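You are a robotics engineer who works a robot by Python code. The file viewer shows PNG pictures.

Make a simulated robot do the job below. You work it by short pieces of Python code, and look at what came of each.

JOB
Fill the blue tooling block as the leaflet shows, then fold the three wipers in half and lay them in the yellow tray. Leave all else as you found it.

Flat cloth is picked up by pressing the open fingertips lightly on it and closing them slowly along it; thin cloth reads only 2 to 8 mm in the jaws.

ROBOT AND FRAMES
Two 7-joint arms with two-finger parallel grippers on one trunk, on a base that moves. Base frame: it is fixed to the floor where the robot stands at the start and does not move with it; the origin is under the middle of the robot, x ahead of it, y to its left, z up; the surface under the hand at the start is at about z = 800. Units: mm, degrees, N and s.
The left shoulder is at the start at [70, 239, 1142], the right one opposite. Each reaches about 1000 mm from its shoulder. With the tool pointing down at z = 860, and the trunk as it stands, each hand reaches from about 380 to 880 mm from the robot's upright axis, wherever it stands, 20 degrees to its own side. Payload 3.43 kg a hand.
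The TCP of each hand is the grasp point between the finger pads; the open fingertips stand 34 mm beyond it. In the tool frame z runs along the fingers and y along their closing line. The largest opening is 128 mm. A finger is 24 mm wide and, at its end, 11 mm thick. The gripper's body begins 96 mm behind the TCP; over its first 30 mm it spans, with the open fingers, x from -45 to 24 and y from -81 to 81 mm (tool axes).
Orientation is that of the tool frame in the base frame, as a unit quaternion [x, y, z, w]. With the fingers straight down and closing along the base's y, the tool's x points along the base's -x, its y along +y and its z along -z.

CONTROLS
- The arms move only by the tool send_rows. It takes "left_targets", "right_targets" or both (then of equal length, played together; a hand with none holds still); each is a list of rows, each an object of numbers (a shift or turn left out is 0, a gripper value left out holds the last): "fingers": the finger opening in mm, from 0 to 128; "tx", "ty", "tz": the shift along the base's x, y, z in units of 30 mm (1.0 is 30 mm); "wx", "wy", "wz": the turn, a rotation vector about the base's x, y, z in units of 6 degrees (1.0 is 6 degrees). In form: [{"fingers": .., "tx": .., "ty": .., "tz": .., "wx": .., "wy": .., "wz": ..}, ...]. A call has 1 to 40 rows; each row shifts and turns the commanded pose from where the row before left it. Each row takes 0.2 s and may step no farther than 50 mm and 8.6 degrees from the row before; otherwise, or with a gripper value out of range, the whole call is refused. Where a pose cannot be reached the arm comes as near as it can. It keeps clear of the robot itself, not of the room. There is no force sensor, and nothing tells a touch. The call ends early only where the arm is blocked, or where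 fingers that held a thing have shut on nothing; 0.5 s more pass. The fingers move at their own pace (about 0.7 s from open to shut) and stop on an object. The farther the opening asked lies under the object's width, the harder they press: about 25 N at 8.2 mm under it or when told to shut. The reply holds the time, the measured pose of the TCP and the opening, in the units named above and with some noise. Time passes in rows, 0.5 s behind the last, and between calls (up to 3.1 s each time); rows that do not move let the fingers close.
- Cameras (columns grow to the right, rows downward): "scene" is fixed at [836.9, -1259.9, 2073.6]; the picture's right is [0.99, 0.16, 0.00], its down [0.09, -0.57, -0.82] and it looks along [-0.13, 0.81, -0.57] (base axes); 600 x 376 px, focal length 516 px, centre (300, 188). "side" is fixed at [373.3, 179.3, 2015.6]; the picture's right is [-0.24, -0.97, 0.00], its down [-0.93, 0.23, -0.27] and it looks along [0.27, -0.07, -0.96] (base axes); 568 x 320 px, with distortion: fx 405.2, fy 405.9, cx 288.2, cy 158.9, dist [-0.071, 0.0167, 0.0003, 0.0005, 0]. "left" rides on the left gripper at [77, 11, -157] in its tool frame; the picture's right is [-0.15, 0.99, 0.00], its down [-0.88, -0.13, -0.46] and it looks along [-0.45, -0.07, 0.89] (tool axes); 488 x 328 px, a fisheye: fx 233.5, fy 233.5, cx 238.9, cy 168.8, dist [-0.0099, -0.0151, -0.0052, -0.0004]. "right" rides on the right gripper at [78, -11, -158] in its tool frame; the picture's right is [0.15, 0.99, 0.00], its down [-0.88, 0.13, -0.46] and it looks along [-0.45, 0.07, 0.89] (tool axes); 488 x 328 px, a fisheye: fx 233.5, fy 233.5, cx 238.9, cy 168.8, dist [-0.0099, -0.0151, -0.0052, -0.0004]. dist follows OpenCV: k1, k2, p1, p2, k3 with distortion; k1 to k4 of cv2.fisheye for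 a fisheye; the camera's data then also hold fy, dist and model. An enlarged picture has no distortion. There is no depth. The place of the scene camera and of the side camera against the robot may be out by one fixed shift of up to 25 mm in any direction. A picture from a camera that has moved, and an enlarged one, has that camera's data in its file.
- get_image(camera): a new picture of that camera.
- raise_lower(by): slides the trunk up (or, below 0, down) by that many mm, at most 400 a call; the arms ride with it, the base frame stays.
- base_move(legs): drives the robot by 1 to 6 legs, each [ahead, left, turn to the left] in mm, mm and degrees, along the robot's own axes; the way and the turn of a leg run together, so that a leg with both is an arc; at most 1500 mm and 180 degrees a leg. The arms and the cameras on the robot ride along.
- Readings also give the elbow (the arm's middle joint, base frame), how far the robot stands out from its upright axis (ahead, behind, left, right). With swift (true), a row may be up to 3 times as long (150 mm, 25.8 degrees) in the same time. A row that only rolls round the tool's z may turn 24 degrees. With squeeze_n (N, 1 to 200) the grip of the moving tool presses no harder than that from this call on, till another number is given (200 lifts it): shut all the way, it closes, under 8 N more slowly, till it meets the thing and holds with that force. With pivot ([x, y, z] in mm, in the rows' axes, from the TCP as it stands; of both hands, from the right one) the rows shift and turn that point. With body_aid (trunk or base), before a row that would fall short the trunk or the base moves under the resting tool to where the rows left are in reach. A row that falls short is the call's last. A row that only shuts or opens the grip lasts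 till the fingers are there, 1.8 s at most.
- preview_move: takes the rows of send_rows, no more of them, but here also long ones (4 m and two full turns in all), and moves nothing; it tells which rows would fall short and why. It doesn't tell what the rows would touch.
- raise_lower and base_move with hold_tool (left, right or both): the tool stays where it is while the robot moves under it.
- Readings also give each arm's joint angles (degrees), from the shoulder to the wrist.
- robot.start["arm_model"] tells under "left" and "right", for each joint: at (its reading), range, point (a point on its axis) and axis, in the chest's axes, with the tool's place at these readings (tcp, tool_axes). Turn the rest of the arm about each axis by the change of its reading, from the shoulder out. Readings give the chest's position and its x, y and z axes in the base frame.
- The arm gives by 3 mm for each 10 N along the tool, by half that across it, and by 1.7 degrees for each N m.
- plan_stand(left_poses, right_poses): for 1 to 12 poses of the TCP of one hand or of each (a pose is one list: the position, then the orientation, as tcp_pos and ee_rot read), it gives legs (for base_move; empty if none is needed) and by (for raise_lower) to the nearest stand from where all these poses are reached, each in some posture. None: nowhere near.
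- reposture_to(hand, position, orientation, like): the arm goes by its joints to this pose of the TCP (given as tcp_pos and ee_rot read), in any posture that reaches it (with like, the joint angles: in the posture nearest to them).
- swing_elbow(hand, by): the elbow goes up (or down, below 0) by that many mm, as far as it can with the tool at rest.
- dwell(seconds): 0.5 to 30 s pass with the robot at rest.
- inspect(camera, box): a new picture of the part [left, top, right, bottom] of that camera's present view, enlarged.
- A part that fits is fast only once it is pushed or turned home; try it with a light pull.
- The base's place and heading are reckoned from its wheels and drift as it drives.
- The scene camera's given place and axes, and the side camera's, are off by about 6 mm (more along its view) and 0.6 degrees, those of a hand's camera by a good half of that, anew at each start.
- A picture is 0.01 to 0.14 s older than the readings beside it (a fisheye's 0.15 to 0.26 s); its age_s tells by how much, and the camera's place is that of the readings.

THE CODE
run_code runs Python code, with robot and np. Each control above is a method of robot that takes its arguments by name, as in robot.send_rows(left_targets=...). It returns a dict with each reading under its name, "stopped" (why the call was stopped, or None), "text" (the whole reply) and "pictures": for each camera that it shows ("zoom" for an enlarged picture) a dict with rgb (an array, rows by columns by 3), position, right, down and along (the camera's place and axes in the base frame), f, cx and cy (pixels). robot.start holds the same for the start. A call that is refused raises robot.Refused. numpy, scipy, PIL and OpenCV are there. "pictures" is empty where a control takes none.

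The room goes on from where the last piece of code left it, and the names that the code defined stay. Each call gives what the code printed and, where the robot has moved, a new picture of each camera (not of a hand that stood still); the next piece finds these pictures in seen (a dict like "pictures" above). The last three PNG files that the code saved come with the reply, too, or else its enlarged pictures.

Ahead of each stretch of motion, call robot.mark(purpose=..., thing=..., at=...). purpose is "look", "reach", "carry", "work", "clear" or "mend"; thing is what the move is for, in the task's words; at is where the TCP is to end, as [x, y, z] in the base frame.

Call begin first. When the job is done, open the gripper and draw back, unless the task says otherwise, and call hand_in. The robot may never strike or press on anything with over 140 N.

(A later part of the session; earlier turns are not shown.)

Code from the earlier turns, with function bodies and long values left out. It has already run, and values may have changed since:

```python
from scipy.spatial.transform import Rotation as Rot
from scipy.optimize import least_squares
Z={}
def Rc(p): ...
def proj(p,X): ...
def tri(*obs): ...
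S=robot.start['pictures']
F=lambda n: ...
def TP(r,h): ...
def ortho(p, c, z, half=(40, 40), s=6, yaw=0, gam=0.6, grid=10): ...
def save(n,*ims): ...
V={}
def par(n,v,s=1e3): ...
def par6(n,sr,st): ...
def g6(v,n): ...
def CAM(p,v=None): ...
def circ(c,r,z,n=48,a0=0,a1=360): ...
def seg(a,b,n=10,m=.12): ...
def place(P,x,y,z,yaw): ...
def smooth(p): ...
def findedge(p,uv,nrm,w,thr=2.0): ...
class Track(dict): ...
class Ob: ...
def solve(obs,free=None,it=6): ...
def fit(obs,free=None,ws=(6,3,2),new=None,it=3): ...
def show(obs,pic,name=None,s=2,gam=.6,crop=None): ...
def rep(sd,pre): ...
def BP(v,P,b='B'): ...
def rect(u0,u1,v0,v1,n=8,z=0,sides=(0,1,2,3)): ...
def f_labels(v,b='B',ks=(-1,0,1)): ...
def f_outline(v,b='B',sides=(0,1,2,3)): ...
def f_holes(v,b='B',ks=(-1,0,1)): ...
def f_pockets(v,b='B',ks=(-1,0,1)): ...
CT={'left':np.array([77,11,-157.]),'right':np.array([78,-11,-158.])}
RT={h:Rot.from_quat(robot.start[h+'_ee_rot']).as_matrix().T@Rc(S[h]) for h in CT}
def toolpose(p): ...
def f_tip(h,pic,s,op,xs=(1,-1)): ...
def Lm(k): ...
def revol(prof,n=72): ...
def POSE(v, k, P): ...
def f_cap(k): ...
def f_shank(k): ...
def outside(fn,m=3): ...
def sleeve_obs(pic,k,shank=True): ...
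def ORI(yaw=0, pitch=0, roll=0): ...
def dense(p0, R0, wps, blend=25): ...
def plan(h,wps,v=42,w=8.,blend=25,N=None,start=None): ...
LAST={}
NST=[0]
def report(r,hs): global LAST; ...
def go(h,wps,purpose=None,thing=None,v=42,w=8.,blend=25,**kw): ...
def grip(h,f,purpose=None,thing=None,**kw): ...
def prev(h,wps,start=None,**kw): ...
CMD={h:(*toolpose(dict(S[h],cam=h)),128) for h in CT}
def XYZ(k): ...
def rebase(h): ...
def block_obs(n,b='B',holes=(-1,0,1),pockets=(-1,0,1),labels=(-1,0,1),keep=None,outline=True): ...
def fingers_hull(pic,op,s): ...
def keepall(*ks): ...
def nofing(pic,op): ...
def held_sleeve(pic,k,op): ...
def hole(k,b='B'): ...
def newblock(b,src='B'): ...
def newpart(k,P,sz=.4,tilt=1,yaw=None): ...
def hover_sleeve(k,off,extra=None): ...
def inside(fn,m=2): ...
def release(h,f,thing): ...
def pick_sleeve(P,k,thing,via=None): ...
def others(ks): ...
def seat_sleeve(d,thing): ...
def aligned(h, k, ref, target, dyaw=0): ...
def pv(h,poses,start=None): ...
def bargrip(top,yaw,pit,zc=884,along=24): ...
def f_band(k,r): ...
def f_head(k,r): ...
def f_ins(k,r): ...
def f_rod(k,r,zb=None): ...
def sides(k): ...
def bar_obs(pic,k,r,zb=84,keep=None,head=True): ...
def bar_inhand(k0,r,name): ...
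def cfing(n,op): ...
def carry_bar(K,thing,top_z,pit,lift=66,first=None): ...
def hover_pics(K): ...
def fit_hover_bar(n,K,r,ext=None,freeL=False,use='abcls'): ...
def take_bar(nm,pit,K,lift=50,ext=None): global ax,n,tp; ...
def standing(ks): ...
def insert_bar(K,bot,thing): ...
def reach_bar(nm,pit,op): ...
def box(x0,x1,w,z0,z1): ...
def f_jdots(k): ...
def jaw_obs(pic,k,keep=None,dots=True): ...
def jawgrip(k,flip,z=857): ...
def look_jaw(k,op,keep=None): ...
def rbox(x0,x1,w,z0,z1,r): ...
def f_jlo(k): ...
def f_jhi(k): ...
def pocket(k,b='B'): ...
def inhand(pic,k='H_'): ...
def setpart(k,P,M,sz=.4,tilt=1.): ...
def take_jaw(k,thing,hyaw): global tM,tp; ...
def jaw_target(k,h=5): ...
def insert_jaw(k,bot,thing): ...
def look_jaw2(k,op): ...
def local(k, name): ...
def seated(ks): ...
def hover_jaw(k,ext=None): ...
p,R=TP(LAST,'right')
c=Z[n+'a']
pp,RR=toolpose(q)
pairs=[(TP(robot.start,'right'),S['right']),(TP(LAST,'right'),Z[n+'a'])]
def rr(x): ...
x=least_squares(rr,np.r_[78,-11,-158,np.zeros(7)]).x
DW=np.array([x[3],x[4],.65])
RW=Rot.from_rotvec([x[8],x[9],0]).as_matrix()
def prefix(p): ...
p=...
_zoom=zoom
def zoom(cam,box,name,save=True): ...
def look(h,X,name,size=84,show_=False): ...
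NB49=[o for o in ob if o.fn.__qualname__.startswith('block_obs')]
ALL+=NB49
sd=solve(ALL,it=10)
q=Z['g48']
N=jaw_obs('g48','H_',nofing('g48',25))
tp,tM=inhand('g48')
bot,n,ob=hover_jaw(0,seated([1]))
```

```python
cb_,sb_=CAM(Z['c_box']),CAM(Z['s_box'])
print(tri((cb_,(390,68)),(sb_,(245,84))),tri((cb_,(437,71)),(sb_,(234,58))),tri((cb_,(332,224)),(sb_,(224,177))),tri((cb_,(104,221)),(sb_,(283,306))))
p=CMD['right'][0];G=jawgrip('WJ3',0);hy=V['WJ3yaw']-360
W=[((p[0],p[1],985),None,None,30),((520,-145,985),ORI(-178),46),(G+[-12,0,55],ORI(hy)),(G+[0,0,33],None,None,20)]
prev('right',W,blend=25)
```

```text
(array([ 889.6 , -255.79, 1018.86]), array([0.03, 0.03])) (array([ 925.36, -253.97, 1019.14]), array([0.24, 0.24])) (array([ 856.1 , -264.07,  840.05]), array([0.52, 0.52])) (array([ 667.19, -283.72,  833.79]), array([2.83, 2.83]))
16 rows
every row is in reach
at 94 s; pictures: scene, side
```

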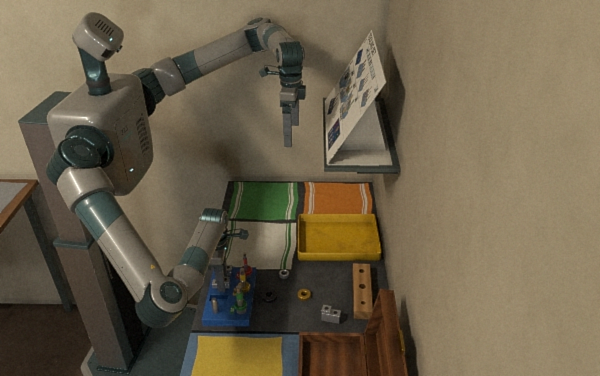

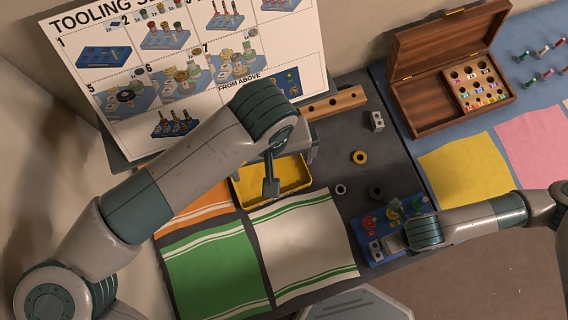

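```python
go('right',W,'reach','third stepped jaw',blend=25)
look_jaw2('WJ3',46)
local('WJ3',f'r{NST[0]}_j')
```

```text
right t 98.0 tcp [ 749.5 -190.1  890.2] err [0.16 0.23 0.2 ] [0.13 0.34 0.15] w 45.9 q [67.3, 19.7, -77.1, 55.3, -110.2, 81.8, 39.6] elb [455.0, -354.0, 1189.0] chest [6.6, 0.3, 1341.6]  
H_a=0.04(2.81)  H_b=-0.00(2.82)  H_x=755.64(0.11)  H_y=-190.89(0.05)  H_yaw=174.50(0.14)  H_z=832.33(0.26)
[ 2.32 -0.19 -0.46] -0.30209999600228343
Bx=424.94(0.25)  By=-149.26(0.18)  Byaw=7.10(0.04)  Bz=826.99(0.57)  WJ3x=754.09(0.21)  WJ3y=-190.61(0.19)  WJ3yaw=174.89(0.11)  WJ3z=832.77(0.56)  jr53_0=-0.01(0.04)  jr53_1=-0.02(0.04)  jr53_2=-0.00(0.04)  jr53_3=-0.23(0.27)  jr53_4=0.25(0.31)  jr53_5=-0.11(0.33)  right0=0.29(0.04)  right1=-0.15(0.03)  right2=-0.29(0.04)  right3=-2.76(0.21)  right4=0.97(0.36)  right5=-6.21(0.49)
[ 754.83 -190.99  832.39] 174.58634096364153
at 98 s; pictures: scene, right, side, o1.png
```

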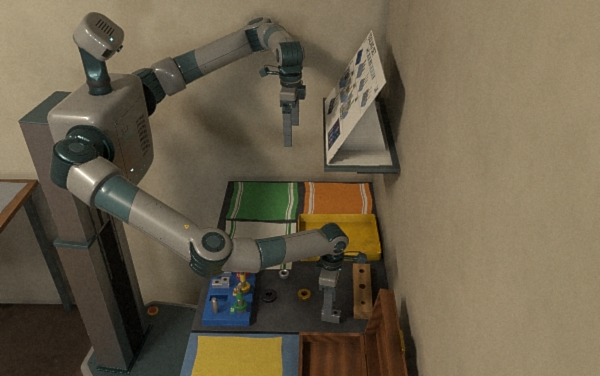

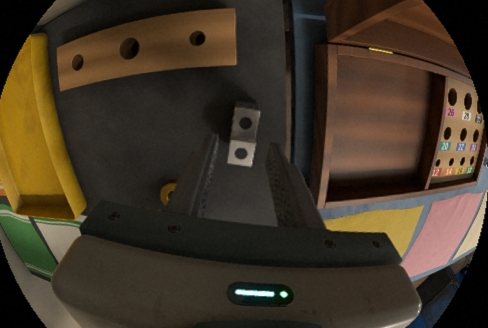

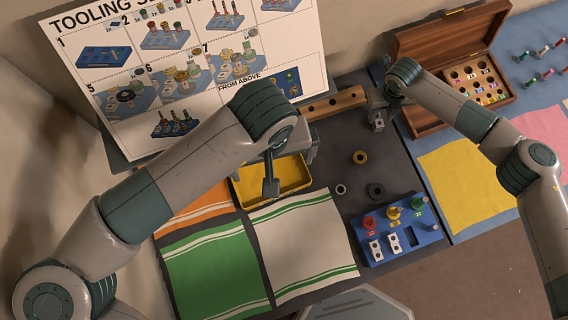

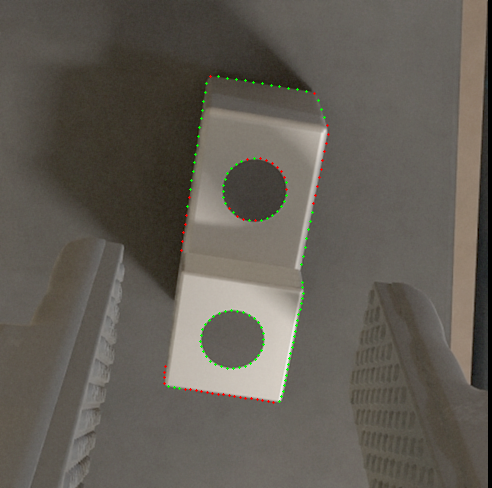

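```python
take_jaw('Q_','third stepped jaw',V['Q_yaw']-360)
T,R=jaw_target(-1);p=CMD['right'][0];print(T,np.degrees(np.arctan2(-R[1,0],-R[0,0])))
W=[(p+[0,0,40],None,None,25),((640,-187,960),ORI(-128)),((515,-183,1004),ORI(-68)),((T[0],T[1],1002),ORI(-16)),((T[0],T[1],915),R),(T,None,None,14)]
rows,_=plan('right',W,blend=28);t=robot.preview_move(right_targets=rows[:40])['text'];print(len(rows),t);assert 'every row' in t
go('right',W,'carry','third stepped jaw',blend=28)
bot,n,ob=hover_jaw(-1,seated([1,0]))
```

```text
right t 99.1 tcp [ 750.5 -189.8  857.2] err [-0.18  1.04  0.2 ] [0.01 0.23 0.03] w 45.9 q [65.5, 17.8, -77.6, 50.5, -110.9, 78.5, 37.8] elb [453.0, -340.0, 1175.0] chest [6.4, 0.4, 1341.6]  
right t 100.2 tcp [ 750.4 -189.8  856.9] err [-0.28  1.04 -0.1 ] [0.02 0.34 0.03] w 24.8 q [65.5, 17.6, -77.7, 50.3, -110.9, 78.6, 37.6] elb [453.0, -339.0, 1175.0] chest [6.2, 0.5, 1341.6]  
H_a=-0.28(0.24)  H_b=-0.23(0.24)  H_x=752.65(0.11)  H_y=-190.34(0.04)  H_yaw=174.79(0.19)  H_z=832.60(0.23)
[ 2.25  0.24 24.22] [[-1.0, 0.003, -0.01], [0.003, 1.0, -0.003], [0.01, -0.003, -1.0]]
[ 396.61 -180.21  890.08] 6.912229560337025
29 every row is in reach
right t 106.5 tcp [ 396.1 -180.4  890.4] err [-0.51 -0.19  0.32] [ 0.23  0.23 -0.26] w 24.8 q [65.3, 43.5, -101.3, 130.4, -123.0, 81.0, -95.4] elb [369.0, -511.0, 1197.0] chest [5.5, -0.3, 1341.9]  
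H_a=0.35(0.27)  H_b=0.18(0.26)  H_x=394.78(0.18)  H_y=-180.08(0.18)  H_yaw=7.17(0.21)  H_z=866.82(0.31)  jr56_0=-0.04(0.07)  jr56_1=-0.00(0.07)  jr56_2=-0.02(0.06)  jr56_3=0.11(0.37)  jr56_4=0.71(0.34)  jr56_5=-0.55(0.29)
bottom-pocket [0.1  0.41 5.98] yaw 0.07783242423090542
at 106 s; pictures: scene, right, side, o3.png, o1.png, o2.png
```

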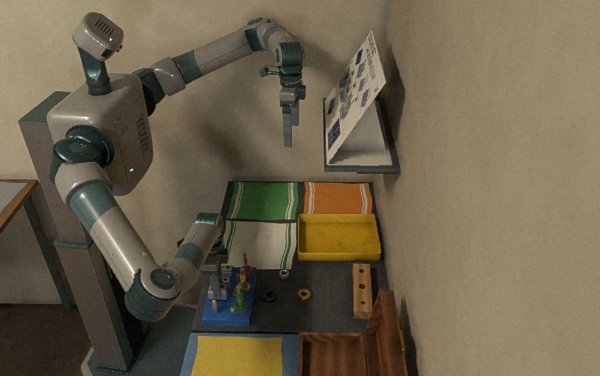

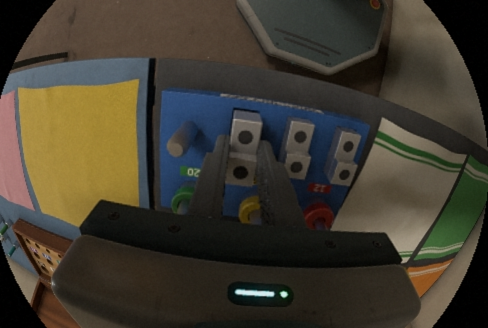

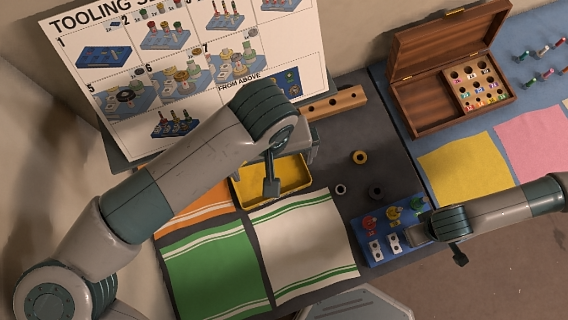

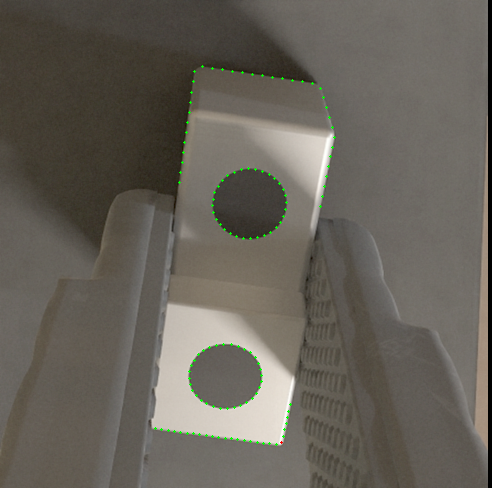

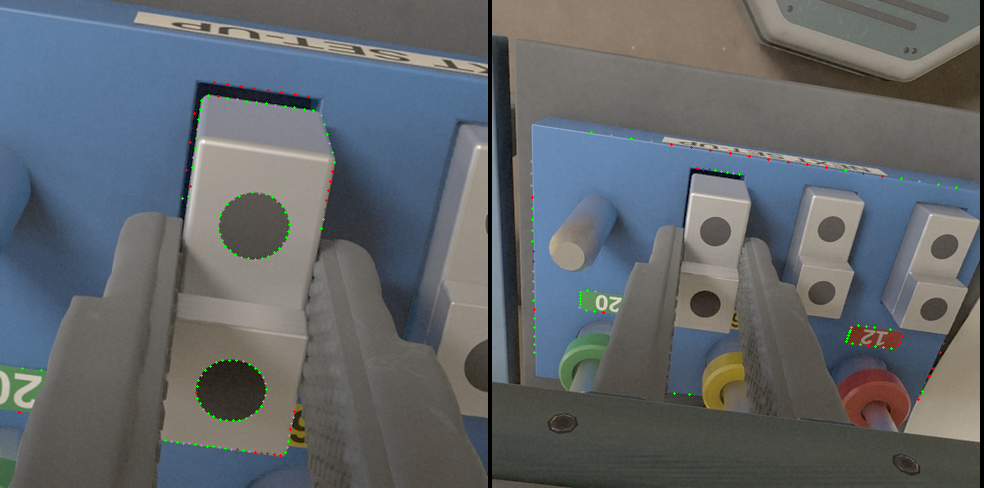

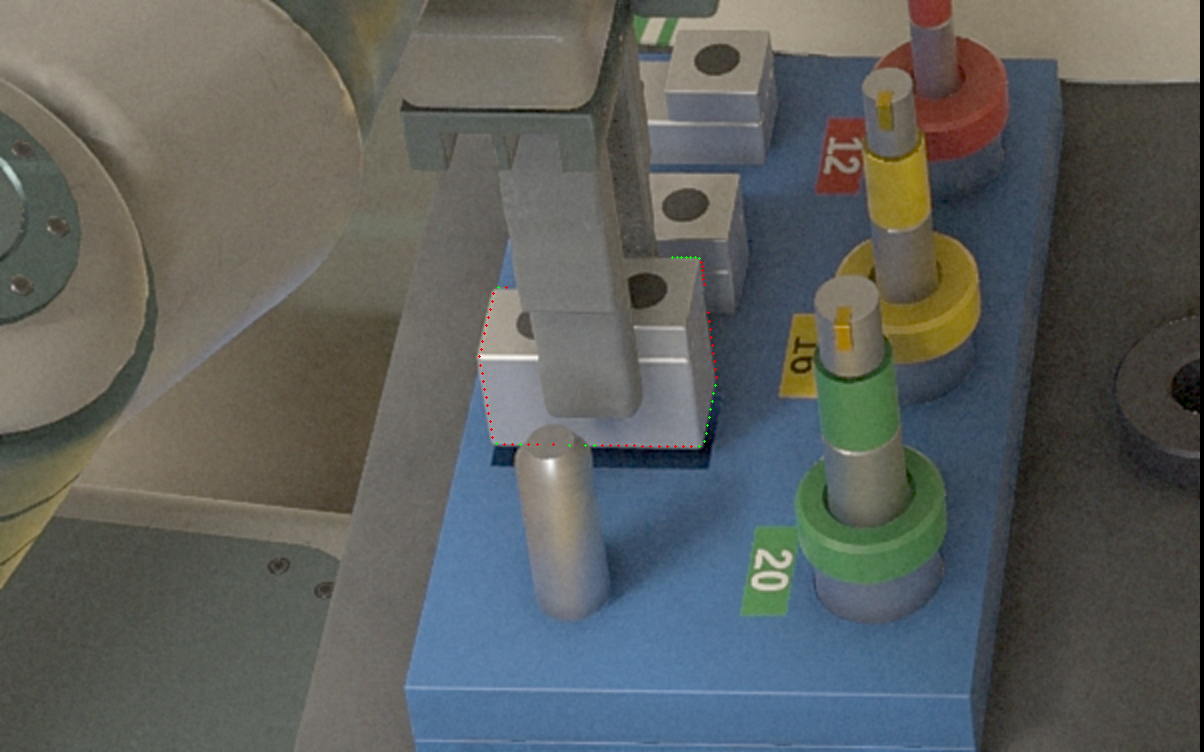

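```python
old_a=Z[n+'a'];look.n={}
bot,n,ob=hover_jaw(-1,seated([1,0]))
print(old_a['position'],Z[n+'a']['position'])
oc=jaw_obs(n+'c','H_',cfing(n+'a',25),False)+block_obs(n+'c',holes=(),outline=False,labels=(-1,),pockets=(-1,),keep=outside(f_jlo('H_')))
for o in oc: o.sample(3);r_=o.res(V)*o.sig;print(np.linalg.lstsq(o.n,r_,rcond=None)[0],len(r_))
```

```text
H_a=0.36(0.27)  H_b=0.18(0.26)  H_x=394.78(0.18)  H_y=-180.07(0.18)  H_yaw=7.17(0.21)  H_z=866.82(0.31)  jr56_0=-0.04(0.07)  jr56_1=-0.00(0.07)  jr56_2=-0.02(0.06)  jr56_3=0.13(0.38)  jr56_4=0.71(0.34)  jr56_5=-0.56(0.29)
bottom-pocket [0.09 0.43 5.98] yaw 0.07843549961967256
[ 319.47 -201.27 1047.85] [ 319.47 -201.27 1047.85]
[ 1.03 -0.55] 60
[ 1.03 -0.05] 13
[-0.2  -0.07] 24
[ 0.17 -0.37] 16
at 106 s; pictures: o1.png, o2.png
```

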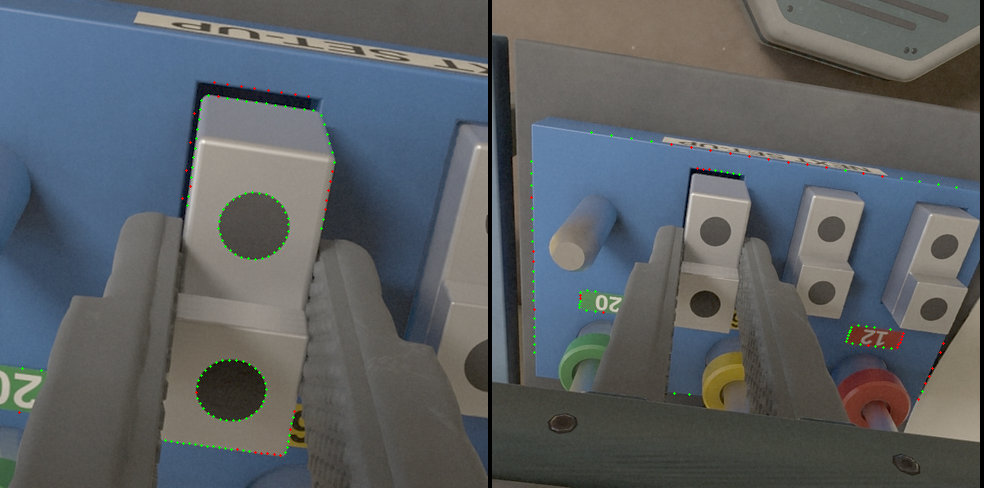

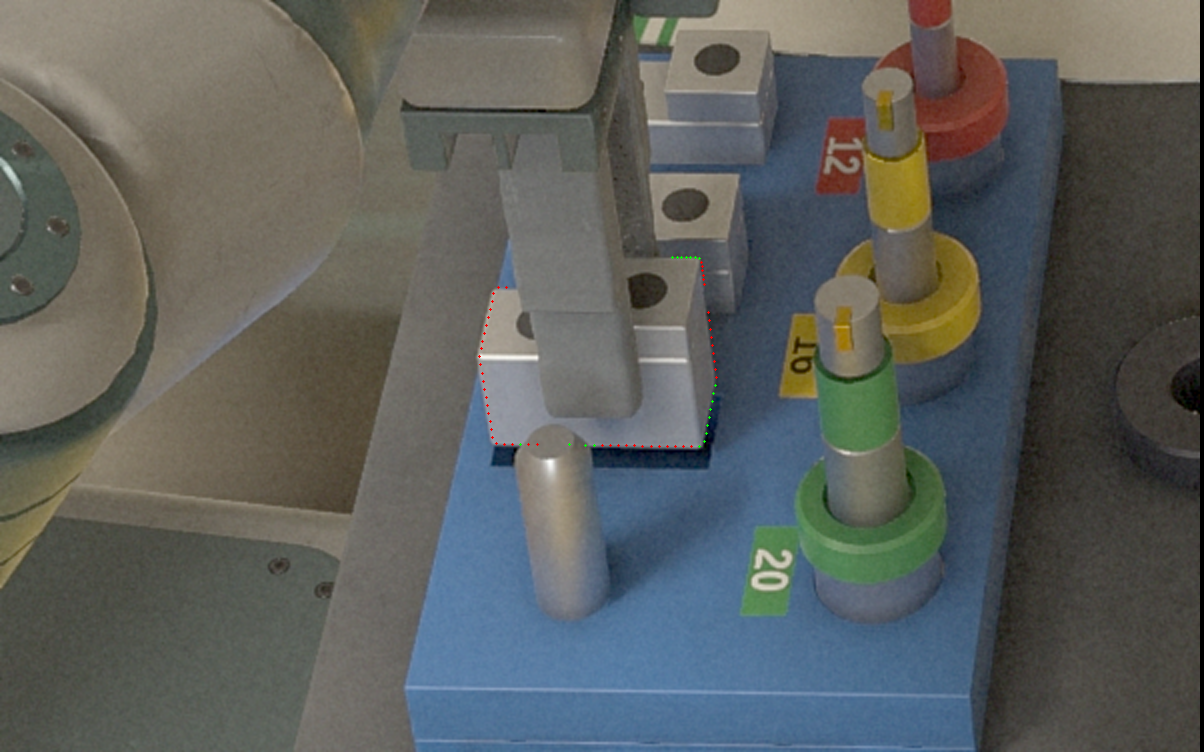

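```python
look('right',Lm('PIN')-[0,0,20],'r56_pin')
insert_jaw(-1,bot+[-.3,0,-.4],'third stepped jaw')
release('right',42,'third stepped jaw')
par('p_r',9,1);par('p_rt',6,1);par('p_c',6,3)
def f_pin(v,b='B'): return BP(v,revol([(v['p_r'],0),(v['p_r'],v['b_nh']-v['p_c']),(v['p_rt'],v['b_nh'])],48)+[v['b_nu'],v['b_nv'],0],b)
def f_pintop(v,b='B'): return [BP(v,circ((v['b_nu'],v['b_nv']),v['p_rt'],v['b_nh'],24),b)]
NP=[]
for m in['r9_pin','r56_pin','r0_c','c18_b','s_block','c_block']: NP+=[Ob(m,f_pin,'hull',sig=3,thr=1.5)]+([Ob(m,f_pintop,'curve',sig=3,thr=1.5)] if m[0]=='r' else [])
fit(NP,free=['p_','b_n'],ws=(10,6,3,2))
RG={'RK':(26,['r6_rk','r12_rk','s_parts','c_parts','l_p1']),'RB':(20,['r6_rb','r12_rb','s_parts','c_parts','r0_e']),'RS':(15,['r6_rs','r12_rs','s_parts','c_parts'])}
par('n_c',1,.4);par('n_h',12.5,2)
def f_ring(k,t): return lambda v: POSE(v,k,revol([(v[t+'_r']-v['n_c'],0),(v[t+'_r'],-v['n_c']),(v[t+'_r'],-v[t+'_h']+v['n_c']),(v[t+'_r']-v['n_c'],-v[t+'_h'])]))
def f_bore(k,t): return lambda v: [POSE(v,k,circ((0,0),v[t+'_b'],0,36))]
for t,(r_,pics) in RG.items():
    newpart('N'+t,Lm(t),2,0);par(t+'_r',r_,3);par(t+'_h',13,3);par(t+'_b',11,1.5)
    for m in pics: NP+=[Ob(m,f_ring('N'+t,t),'hull',sig=2.5,thr=1.2)]
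sd=fit(NP,free=['N','n_','R'],ws=(12,8,5,3));ALL+=NP;sd=fit(ALL,ws=(3,2),new=NP,it=2);rep(sd,['N','n_','RK','RB','RS','p_','b_n','B'])
save('o1',*[show(NP,m,s=1) for m in['r9_pin','r56_pin','c18_b']]);save('o2',*[show(NP,m,s=1) for m in['r6_rk','r12_rb','r6_rs']])
```

```text
corr [ 0.03 -0.07  0.  ] -0.07843549961967256
right t 107.5 tcp [ 395.9 -180.4  880.5] err [-0.73 -0.11 -0.  ] [ 0.25  0.27 -0.18] w 24.8 q [64.4, 43.0, -101.8, 129.4, -124.1, 80.8, -95.4] elb [369.0, -508.0, 1192.0] chest [5.4, -0.3, 1341.9]  
right t 108.5 tcp [ 396.  -180.3  864.9] err [-0.63 -0.01  1.4 ] [ 0.24  0.39 -0.18] w 24.8 q [63.0, 42.8, -102.3, 127.7, -125.6, 79.5, -96.1] elb [366.0, -507.0, 1184.0] chest [5.1, -0.1, 1342.0]  
went down 25.5 expected 25.281782185067254
right t 109.3 tcp [ 395.6 -179.8  863.3] err [-1.03  0.49 -0.2 ] [-0.08  0.02 -0.18] w 41.8 q [62.8, 42.5, -102.5, 127.7, -126.3, 79.9, -95.6] elb [367.0, -505.0, 1182.0] chest [5.3, -0.2, 1341.9]  
Bx=424.95(0.24)  By=-149.23(0.18)  Byaw=7.10(0.04)  Bz=826.76(0.52)  NRBx=658.24(0.22)  NRBy=-108.88(0.17)  NRBz=811.82(0.61)  NRKx=545.64(0.24)  NRKy=-128.39(0.18)  NRKz=813.45(0.63)  NRSx=577.40(0.25)  NRSy=-25.04(0.23)  NRSz=812.15(0.64)  RB_h=12.84(0.77)  RB_r=20.99(0.06)  RK_h=17.80(0.91)  RK_r=24.92(0.10)  RS_h=13.13(0.80)  RS_r=15.97(0.09)  b_nh=55.74(0.43)  b_nu=-33.88(0.11)  b_nv=-82.96(0.12)  n_c=0.75(0.35)  p_c=6.24(0.38)  p_r=9.46(0.04)  p_rt=5.97(0.06)
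at 109 s; pictures: scene, right, side, o1.png, o2.png
```

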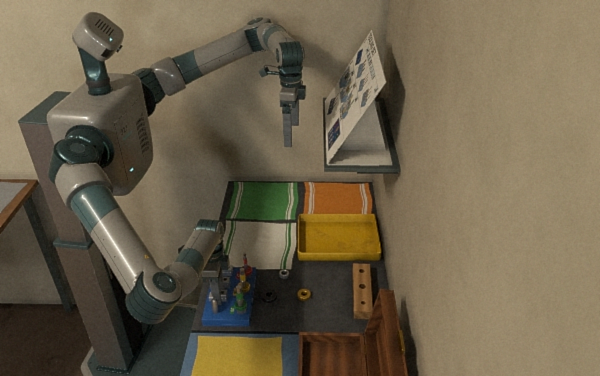

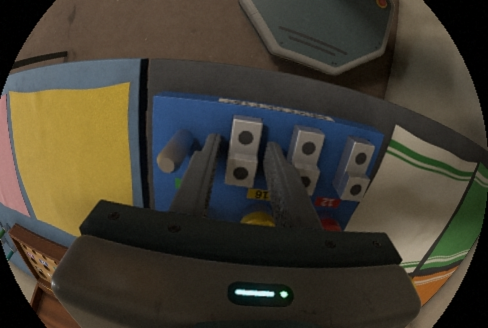

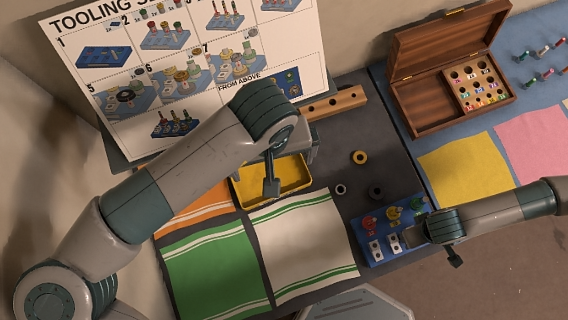

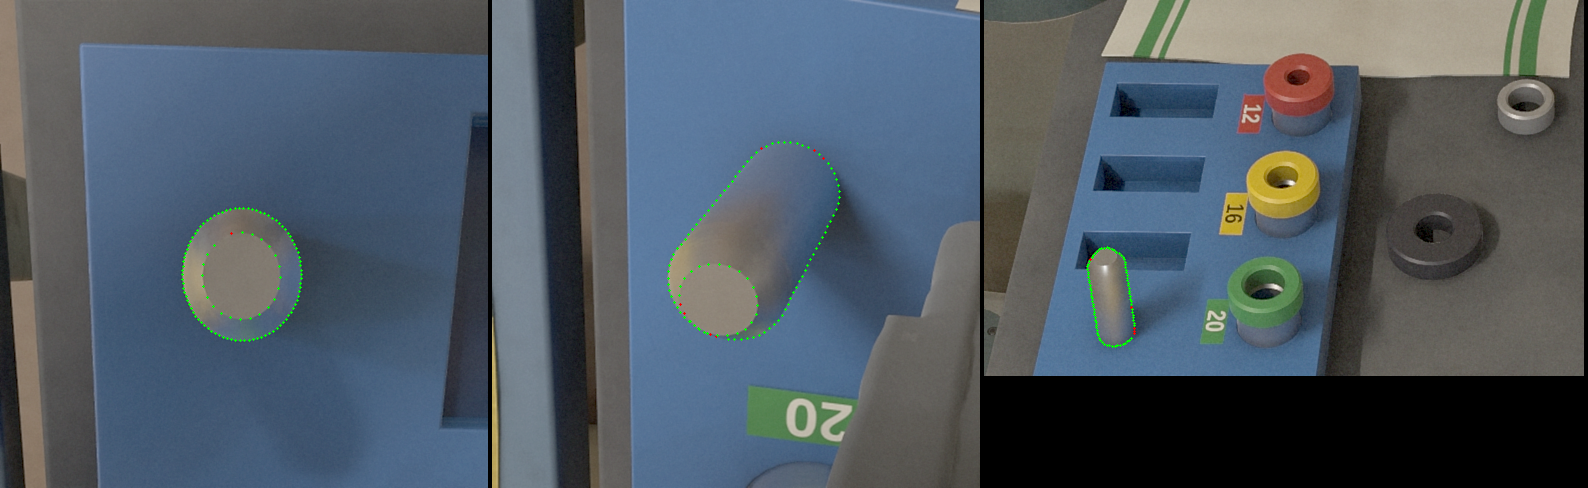

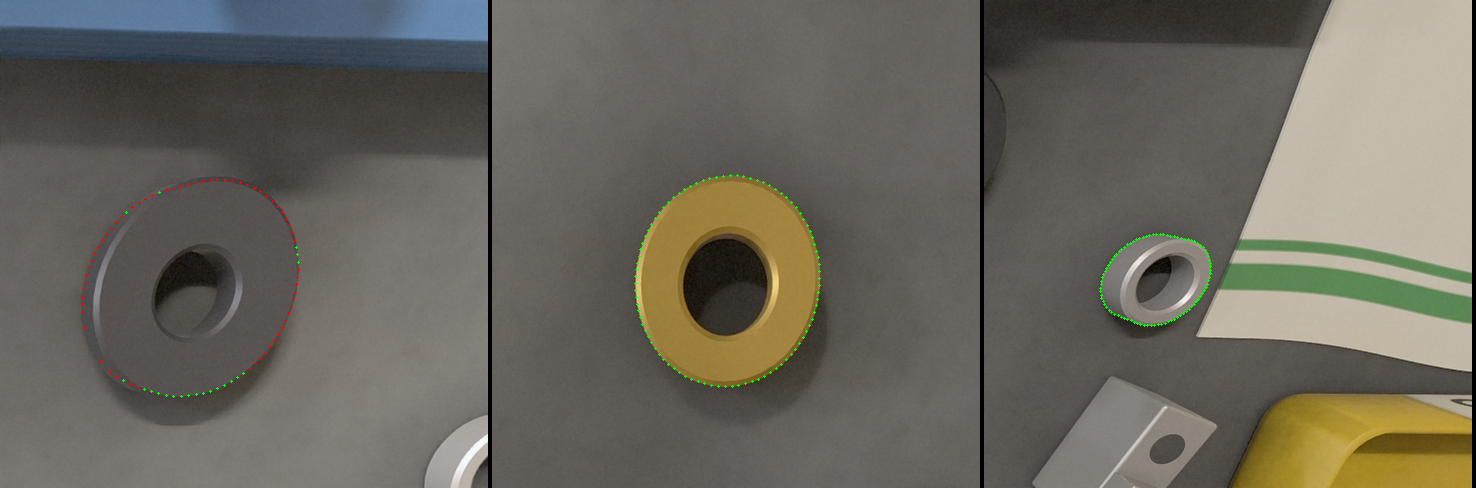

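```python
for t in RG: par(t+'_h',13,.3);par('N'+t+'z',811.9,.3)
V['RK_r']=26;V['NRKx'],V['NRKy']=Lm('RK')[:2]
NK=[o for o in NP if o.pic in('r6_rk','r12_rk','s_parts','c_parts','l_p1')]
sd=fit(NP,free=['N','R','n_'],ws=(8,5,3,2));rep(sd,['N','R'])
p=CMD['right'][0];P=XYZ('NRK')
go('right',[((p[0],p[1],982),None,None,30),((P[0]-8,P[1]-3,982),None,72),((P[0],P[1],868),None,None,30)],'reach','black ring',blend=25)
def ring_obs(m,k,t,keep=None): return [Ob(m,f_ring(k,t),'hull',sig=2.5,thr=1.0,keep=keep),Ob(m,f_bore(k,t),'curve',sig=3,thr=1.5,keep=keep)]
def look_ring(t,op):
    k='N'+t;n=f'r{NST[0]}_r';look('right',XYZ(k),n);newpart('H_',XYZ(k),.3,0);V['H_a']=V['H_b']=0;V['H_yaw']=0
    N=ring_obs(n,'H_',t,nofing(n,op));sd=fit(N,free=['H_x','H_y','H_z',t+'_b'],ws=(12,6,3,2));rep(sd,['H_',t]);print(XYZ('H_')-XYZ(k));show(N,n,'o1',s=1)
look_ring('RK',72)
```

```text
NRBx=658.23(0.06)  NRBy=-108.89(0.06)  NRBz=811.86(0.16)  NRKx=545.75(0.09)  NRKy=-128.56(0.09)  NRKz=811.88(0.18)  NRSx=577.38(0.08)  NRSy=-25.01(0.12)  NRSz=812.03(0.19)  RB_h=12.91(0.24)  RB_r=20.97(0.05)  RK_h=13.13(0.27)  RK_r=25.87(0.08)  RS_h=12.99(0.25)  RS_r=15.99(0.07)
right t 112.3 tcp [ 545.6 -128.1  867.9] err [-0.15  0.46 -0.1 ] [ 0.04  0.03 -0.18] w 71.8 q [68.7, 31.0, -97.9, 102.2, -113.5, 76.2, -111.1] elb [426.0, -432.0, 1199.0] chest [5.9, 0.2, 1342.3]  
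H_x=545.37(0.11)  H_y=-128.60(0.07)  H_yaw=4.65(2.50)  H_z=811.66(0.26)  RK_b=10.08(0.10)
[-0.38 -0.04 -0.23]
at 112 s; pictures: scene, right, side, o1.png
```

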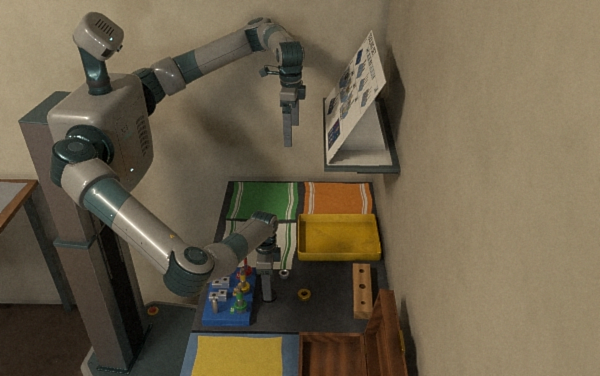

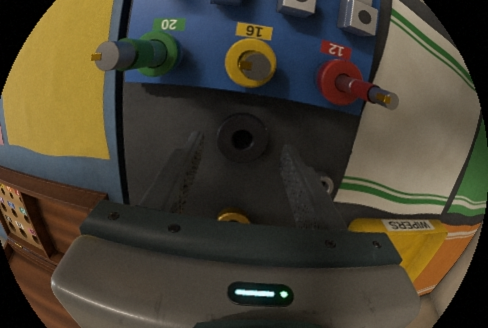

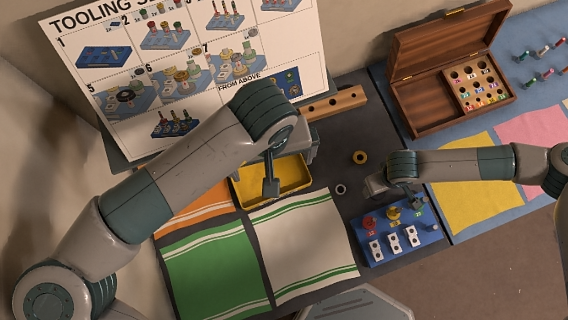

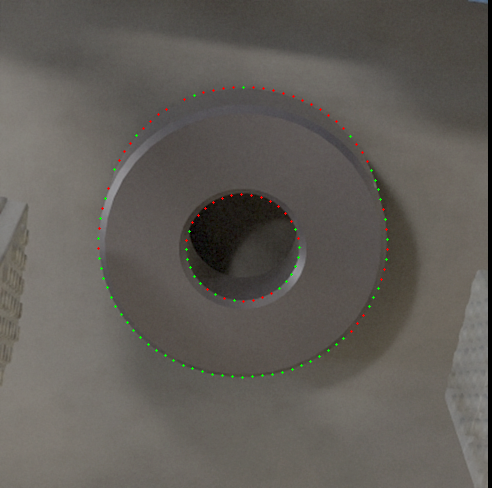

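```python
def pin(b='B'): return BP(V,[(V['b_nu'],V['b_nv'],V['b_nh'])],b)[0]
def f_bore(k,t): return lambda v: [POSE(v,k,circ((0,0),10.1,-1,36))]
def take_ring(t,thing,yaw,path):
    global tp,tM
    P=XYZ('H_');e=TP(LAST,'right')[0]-CMD['right'][0]
    go('right',[((P[0]-e[0],P[1]-e[1],836.3),None,None,16)],'reach',thing)
    r=grip('right',0);assert abs(r['right_gripper_width']-2*V[t+'_r'])<2
    n=f'g{NST[0]}';look('right',P,n);newpart('H_',P,.3,.7,0)
    N=ring_obs(n,'H_',t,nofing(n,2*V[t+'_r']));sd=fit(N,free=['H_'],ws=(10,5,3,2));rep(sd,['H_']);show(N,n,'o3',s=1)
    tp,tM=inhand(n);print(tp)
    R=ORI(yaw);T=pin()+[0,0,4+13]-R@tp
    go('right',path(CMD['right'][0],T,R),'carry',thing,blend=22)
    return hover_ring(t)
def hover_ring(t):
    n=f'h{NST[0]}';p,R=TP(LAST,'right');st=f'jr{NST[0]}_';par6(st,.05,.7)
    look('right',pin()-[0,0,8],n+'a',100);look('right',BP(V,[(-25,-50,0)])[0],n+'w',200);look('scene',pin()+[0,0,0],n+'c',100)
    p,R=toolpose(Z[n+'a']);newpart('H_',p+R@tp,.4,.7,0)
    kf=cfing(n+'a',2*V[t+'_r']);kr=keepall(kf,outside(f_ring('H_',t)))
    ob=ring_obs(n+'a','H_',t,kf)+ring_obs(n+'c','H_',t,kf)[:1]+[Ob(n+'a',f_pin,'hull',sig=2.5,keep=keepall(kr,sides_pin))]
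    ob+=block_obs(n+'w',holes=(),pockets=(),keep=keepall(kr,others([-1,0,1]),standing(['KR','KY','KG']),seated([-1,0,1])))
    fr=['H_',st];sd=fit(ob,free=fr,ws=(10,6,3,2));rep(sd,fr)
    save('o1',show(ob,n+'a',s=1),show(ob,n+'w',s=1),show(ob,n+'c',s=1))
    bot=POSE(V,'H_',[(0,0,-13)])[0];print('bottom-pin',bot-pin());return bot
def sides_pin(U,N,C):
    q=proj(C,[pin(),pin()-[0,0,50]]);d=q[1]-q[0];d/=np.linalg.norm(d);return np.abs(N@d)<.2
bot=take_ring('RK','black ring',-72,lambda p,T,R:[((p[0],p[1],880),None,None,25),((p[0]-5,p[1]-3,985),ORI(-18)),((T[0],T[1],985),ORI(-62)),(T,R,None,20)])
```

```text
right t 113.3 tcp [ 544.8 -128.4  836.3] err [-0.71  0.66  0.  ] [ 0.15  0.04 -0.18] w 71.8 q [66.3, 30.1, -98.9, 99.2, -115.6, 73.8, -112.1] elb [422.0, -427.0, 1182.0] chest [5.9, 0.2, 1342.3]  
right t 114.3 tcp [ 544.7 -128.6  836.1] err [-0.81  0.46 -0.2 ] [ 0.04  0.03 -0.18] w 51.4 q [66.3, 30.1, -98.9, 99.2, -115.6, 73.8, -112.0] elb [422.0, -426.0, 1182.0] chest [5.9, 0.2, 1342.3]  
H_a=-0.10(0.53)  H_b=-0.05(0.48)  H_x=545.81(0.13)  H_y=-128.43(0.10)  H_yaw=1.90(2.29)  H_z=811.87(0.26)
[-0.66  0.24 24.21]
right t 117.9 tcp [ 400.3 -235.4  923.6] err [-0.86 -0.21 -0.11] [ 0.35 -0.11 -0.02] w 51.4 q [61.4, 53.1, -90.6, 133.4, -118.9, 84.7, -26.3] elb [319.0, -562.0, 1206.0] chest [5.2, -0.7, 1341.8]  
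H_a=0.37(0.48)  H_b=-0.16(0.53)  H_x=401.29(0.17)  H_y=-234.73(0.19)  H_yaw=-0.22(2.34)  H_z=899.31(0.22)  jr63_0=0.02(0.05)  jr63_1=0.02(0.05)  jr63_2=-0.01(0.05)  jr63_3=0.80(0.25)  jr63_4=-0.82(0.29)  jr63_5=-0.06(0.31)
bottom-pin [-0.26  1.1   3.81]
at 118 s; pictures: scene, right, side, o3.png, o1.png
```

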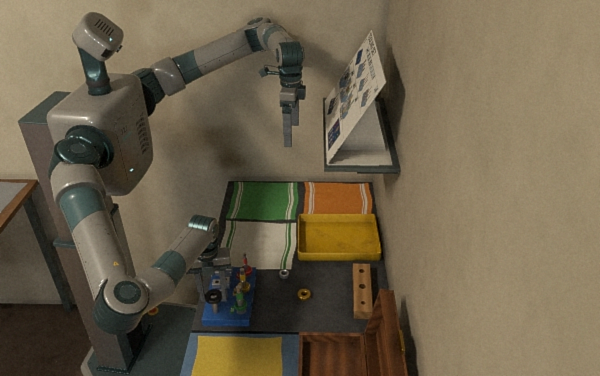

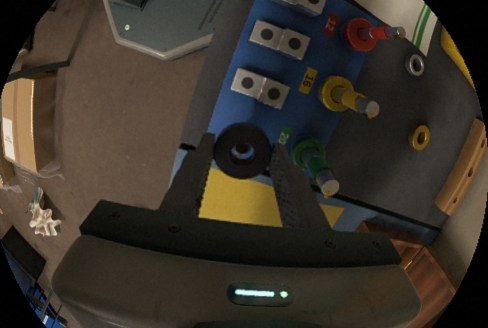

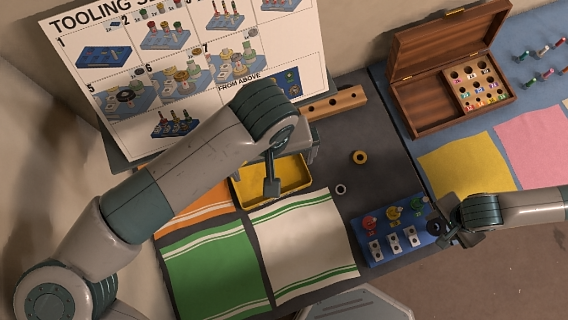

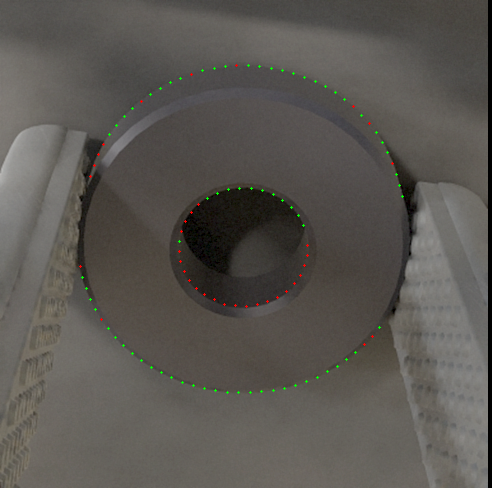

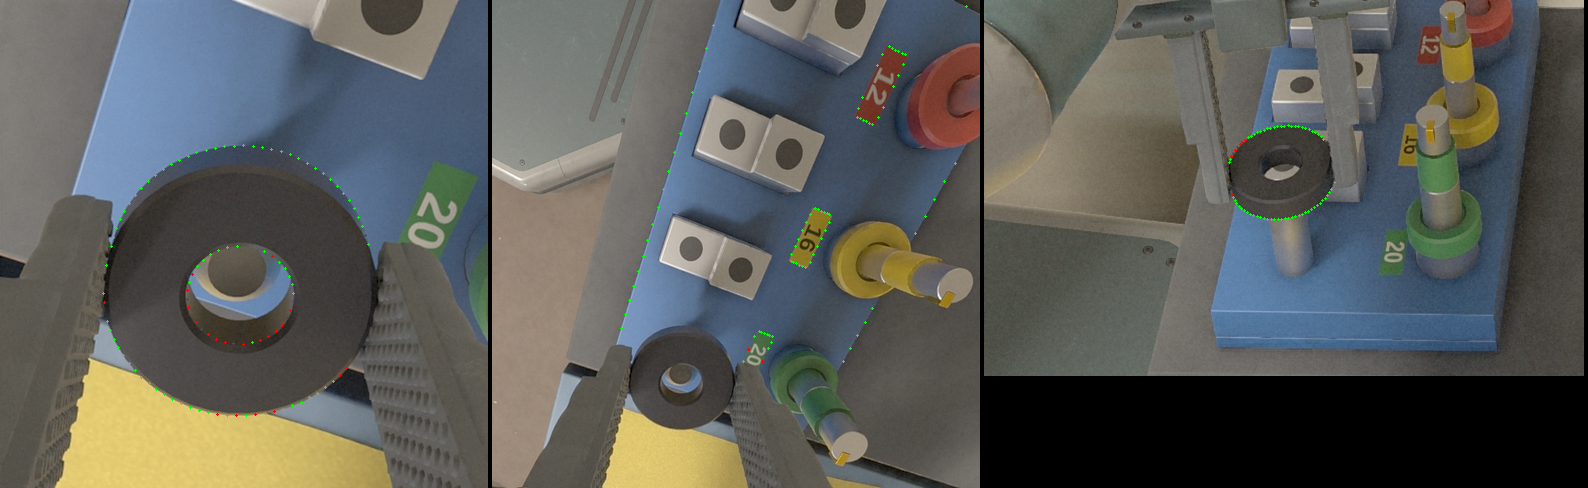

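```python
def put_ring(bot,level,thing):
    d=pin()-bot;h=-d[2];p=CMD['right'][0]+[d[0],d[1],0];z0=TP(LAST,'right')[0][2];D=h+V['b_nh']-13*level
    r=go('right',[(p-[0,0,h],None,None,6),(p-[0,0,h+10],None,None,8),(p-[0,0,D+1.0],None,None,13)],'carry',thing,blend=1)
    dz=z0-r['right_tcp_pos'][2];print('went down',dz,'expected',D);assert dz>D-2
put_ring(bot,0,'black ring')
release('right',62,'black ring')
def reach_ring(t,thing,op):
    p=CMD['right'][0];P=XYZ('N'+t);u=(P-p)[:2]/np.linalg.norm((P-p)[:2])
    go('right',[((p[0],p[1],982),None,None,30),((p[0]+u[0]*150,p[1]+u[1]*150,982),None,op),((P[0]-u[0]*10,P[1]-u[1]*10,895),),((P[0],P[1],868),None,None,25)],'reach',thing,blend=25)
    look_ring(t,op)
reach_ring('RB','bronze ring',62)
```

```text
right t 119.6 tcp [ 400.2 -235.9  864.2] err [-1.22  0.39  1.04] [ 0.16  0.03 -0.02] w 51.4 q [56.9, 51.5, -94.1, 127.6, -125.2, 79.6, -27.9] elb [314.0, -554.0, 1181.0] chest [5.2, -0.7, 1341.8]  
went down 59.39999999999998 expected 59.54795491427334
right t 120.1 tcp [ 400.  -236.2  863.3] err [-1.42  0.09  0.14] [0.13 0.19 0.14] w 61.4 q [56.9, 51.5, -94.2, 127.4, -125.2, 79.5, -28.1] elb [313.0, -555.0, 1180.0] chest [5.1, -0.5, 1341.7]  
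right t 123.4 tcp [ 657.6 -108.2  868.3] err [-0.63  0.69  0.3 ] [0.13 0.19 0.14] w 61.4 q [67.0, 21.6, -88.0, 77.0, -109.5, 78.9, -51.2] elb [448.0, -367.0, 1183.0] chest [6.2, 0.4, 1341.3]  
H_x=658.45(0.08)  H_y=-109.20(0.11)  H_yaw=2.72(2.50)  H_z=811.68(0.27)
[ 0.21 -0.31 -0.18]
at 123 s; pictures: scene, right, side, o1.png
```

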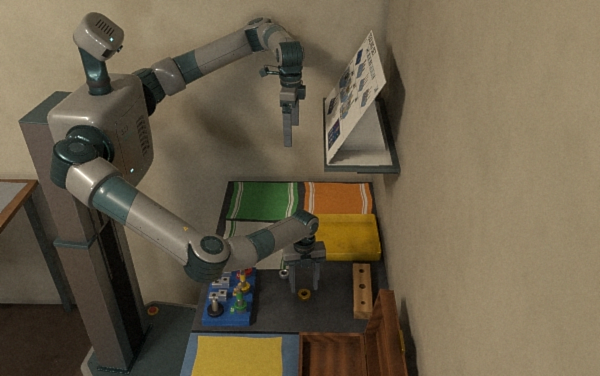

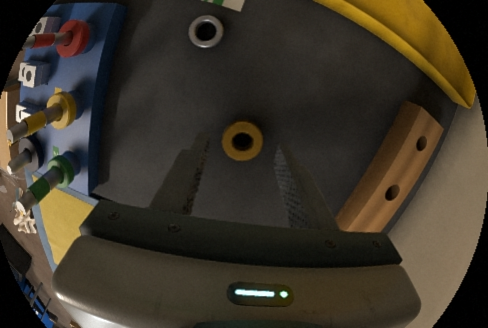

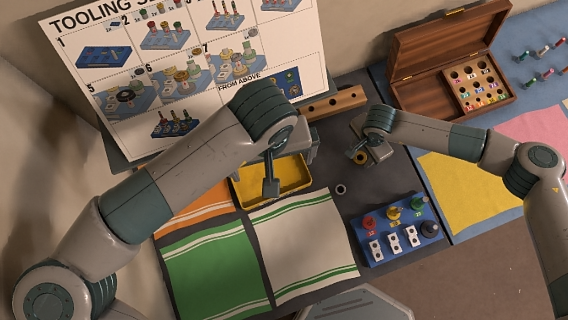

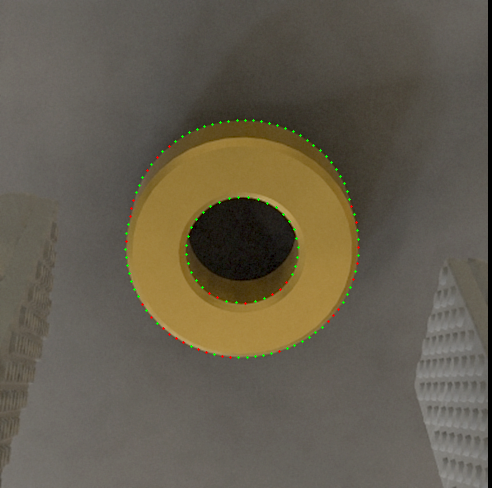

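```python
bot=take_ring('RB','bronze ring',-72,lambda p,T,R:[((p[0],p[1],880),None,None,25),((565,-155,986),),((T[0],T[1],986),),(T,R,None,20)])
```

```text
right t 124.6 tcp [ 658.7 -109.3  836.7] err [-0.38  0.59  0.4 ] [0.13 0.19 0.14] w 61.4 q [64.9, 20.5, -88.7, 73.3, -110.8, 76.1, -52.9] elb [444.0, -359.0, 1167.0] chest [6.2, 0.5, 1341.3]  
right t 125.8 tcp [ 658.9 -109.4  836.5] err [-0.18  0.49  0.2 ] [-0.09  0.07  0.14] w 41.1 q [64.9, 20.4, -88.8, 73.3, -110.9, 76.1, -52.9] elb [444.0, -358.0, 1167.0] chest [6.3, 0.5, 1341.3]  
H_a=0.00(0.53)  H_b=-0.17(0.56)  H_x=658.99(0.10)  H_y=-109.20(0.13)  H_yaw=2.44(2.39)  H_z=811.94(0.27)
[ 0.08  0.22 24.6 ]
right t 129.1 tcp [ 401.  -235.4  924. ] err [-0.41  0.49 -0.1 ] [0.   0.   0.14] w 41.1 q [61.7, 52.9, -90.7, 133.3, -118.7, 85.0, -26.3] elb [320.0, -561.0, 1207.0] chest [5.2, -0.7, 1341.8]  
H_a=-0.11(0.53)  H_b=-0.43(0.57)  H_x=401.24(0.17)  H_y=-234.42(0.20)  H_yaw=-0.87(2.49)  H_z=899.80(0.22)  jr69_0=0.03(0.05)  jr69_1=0.01(0.05)  jr69_2=-0.01(0.05)  jr69_3=0.13(0.25)  jr69_4=-0.36(0.30)  jr69_5=-0.95(0.33)
bottom-pin [-0.25  1.3   4.3 ]
at 129 s; pictures: scene, right, side, o3.png, o1.png
```

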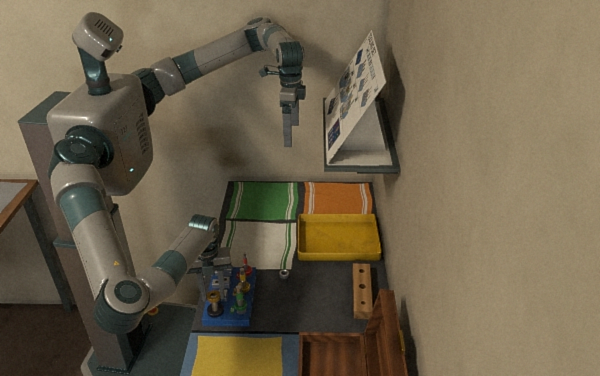

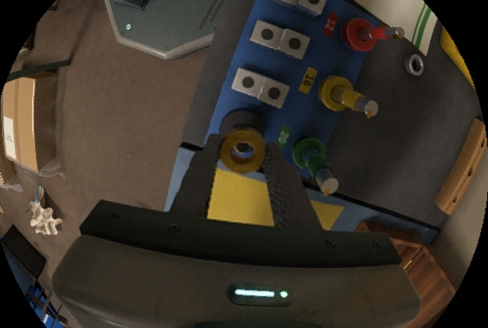

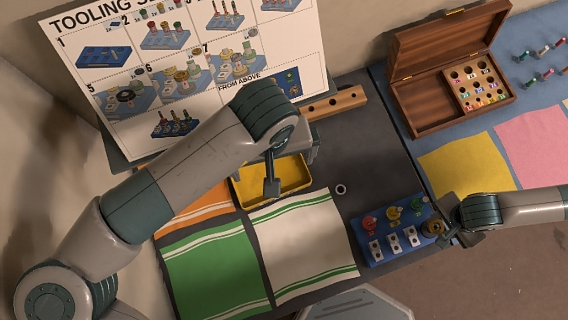

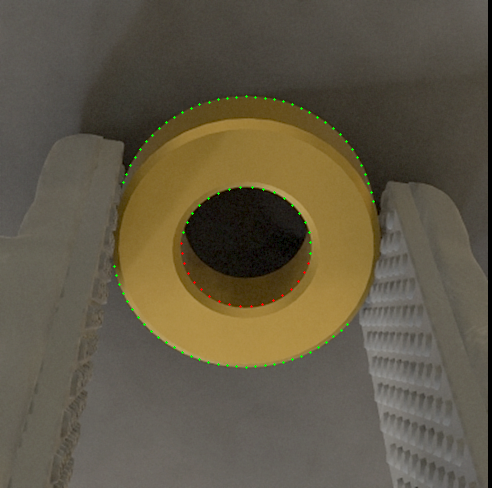

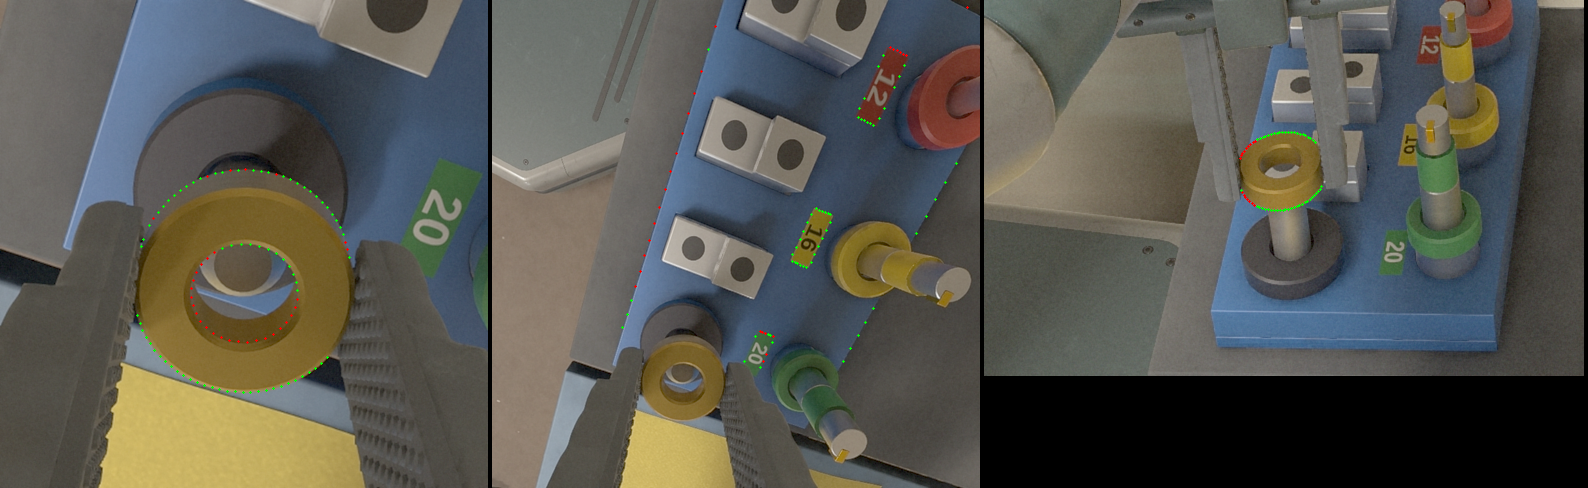

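```python
put_ring(bot,1,'bronze ring')
release('right',52,'bronze ring')
p=CMD['right'][0];P=XYZ('NRS')
go('right',[((p[0],p[1],982),None,None,30),((P[0]-22,P[1]-26,982),None,50),((P[0],P[1],900),),((P[0],P[1],868),None,None,25)],'reach','silver ring',blend=25)
look_ring('RS',52)
```

```text
right t 130.6 tcp [ 400.8 -236.9  878.3] err [-0.85  0.29  2.24] [0.   0.   0.14] w 41.1 q [57.3, 52.0, -92.4, 128.9, -123.9, 81.3, -28.1] elb [313.0, -557.0, 1185.0] chest [4.8, -0.5, 1342.0]  
went down 45.700000000000045 expected 47.04188697561316
right t 131.4 tcp [ 400.6 -236.7  876. ] err [-1.05  0.49 -0.06] [0.07 0.09 0.14] w 52.2 q [57.1, 51.9, -92.5, 128.7, -124.0, 81.2, -28.2] elb [313.0, -557.0, 1183.0] chest [5.0, -0.5, 1341.7]  
right t 134.9 tcp [576.7 -23.6 868.1] err [-0.68  1.41  0.1 ] [0.16 0.03 0.14] w 48.8 q [65.2, 17.2, -90.3, 89.2, -114.0, 82.1, -34.3] elb [450.0, -335.0, 1165.0] chest [6.1, 0.9, 1340.9]  
H_x=577.11(0.08)  H_y=-25.72(0.11)  H_yaw=1.30(2.51)  H_z=812.16(0.28)
[-0.27 -0.71  0.13]
at 135 s; pictures: scene, right, side, o1.png
```

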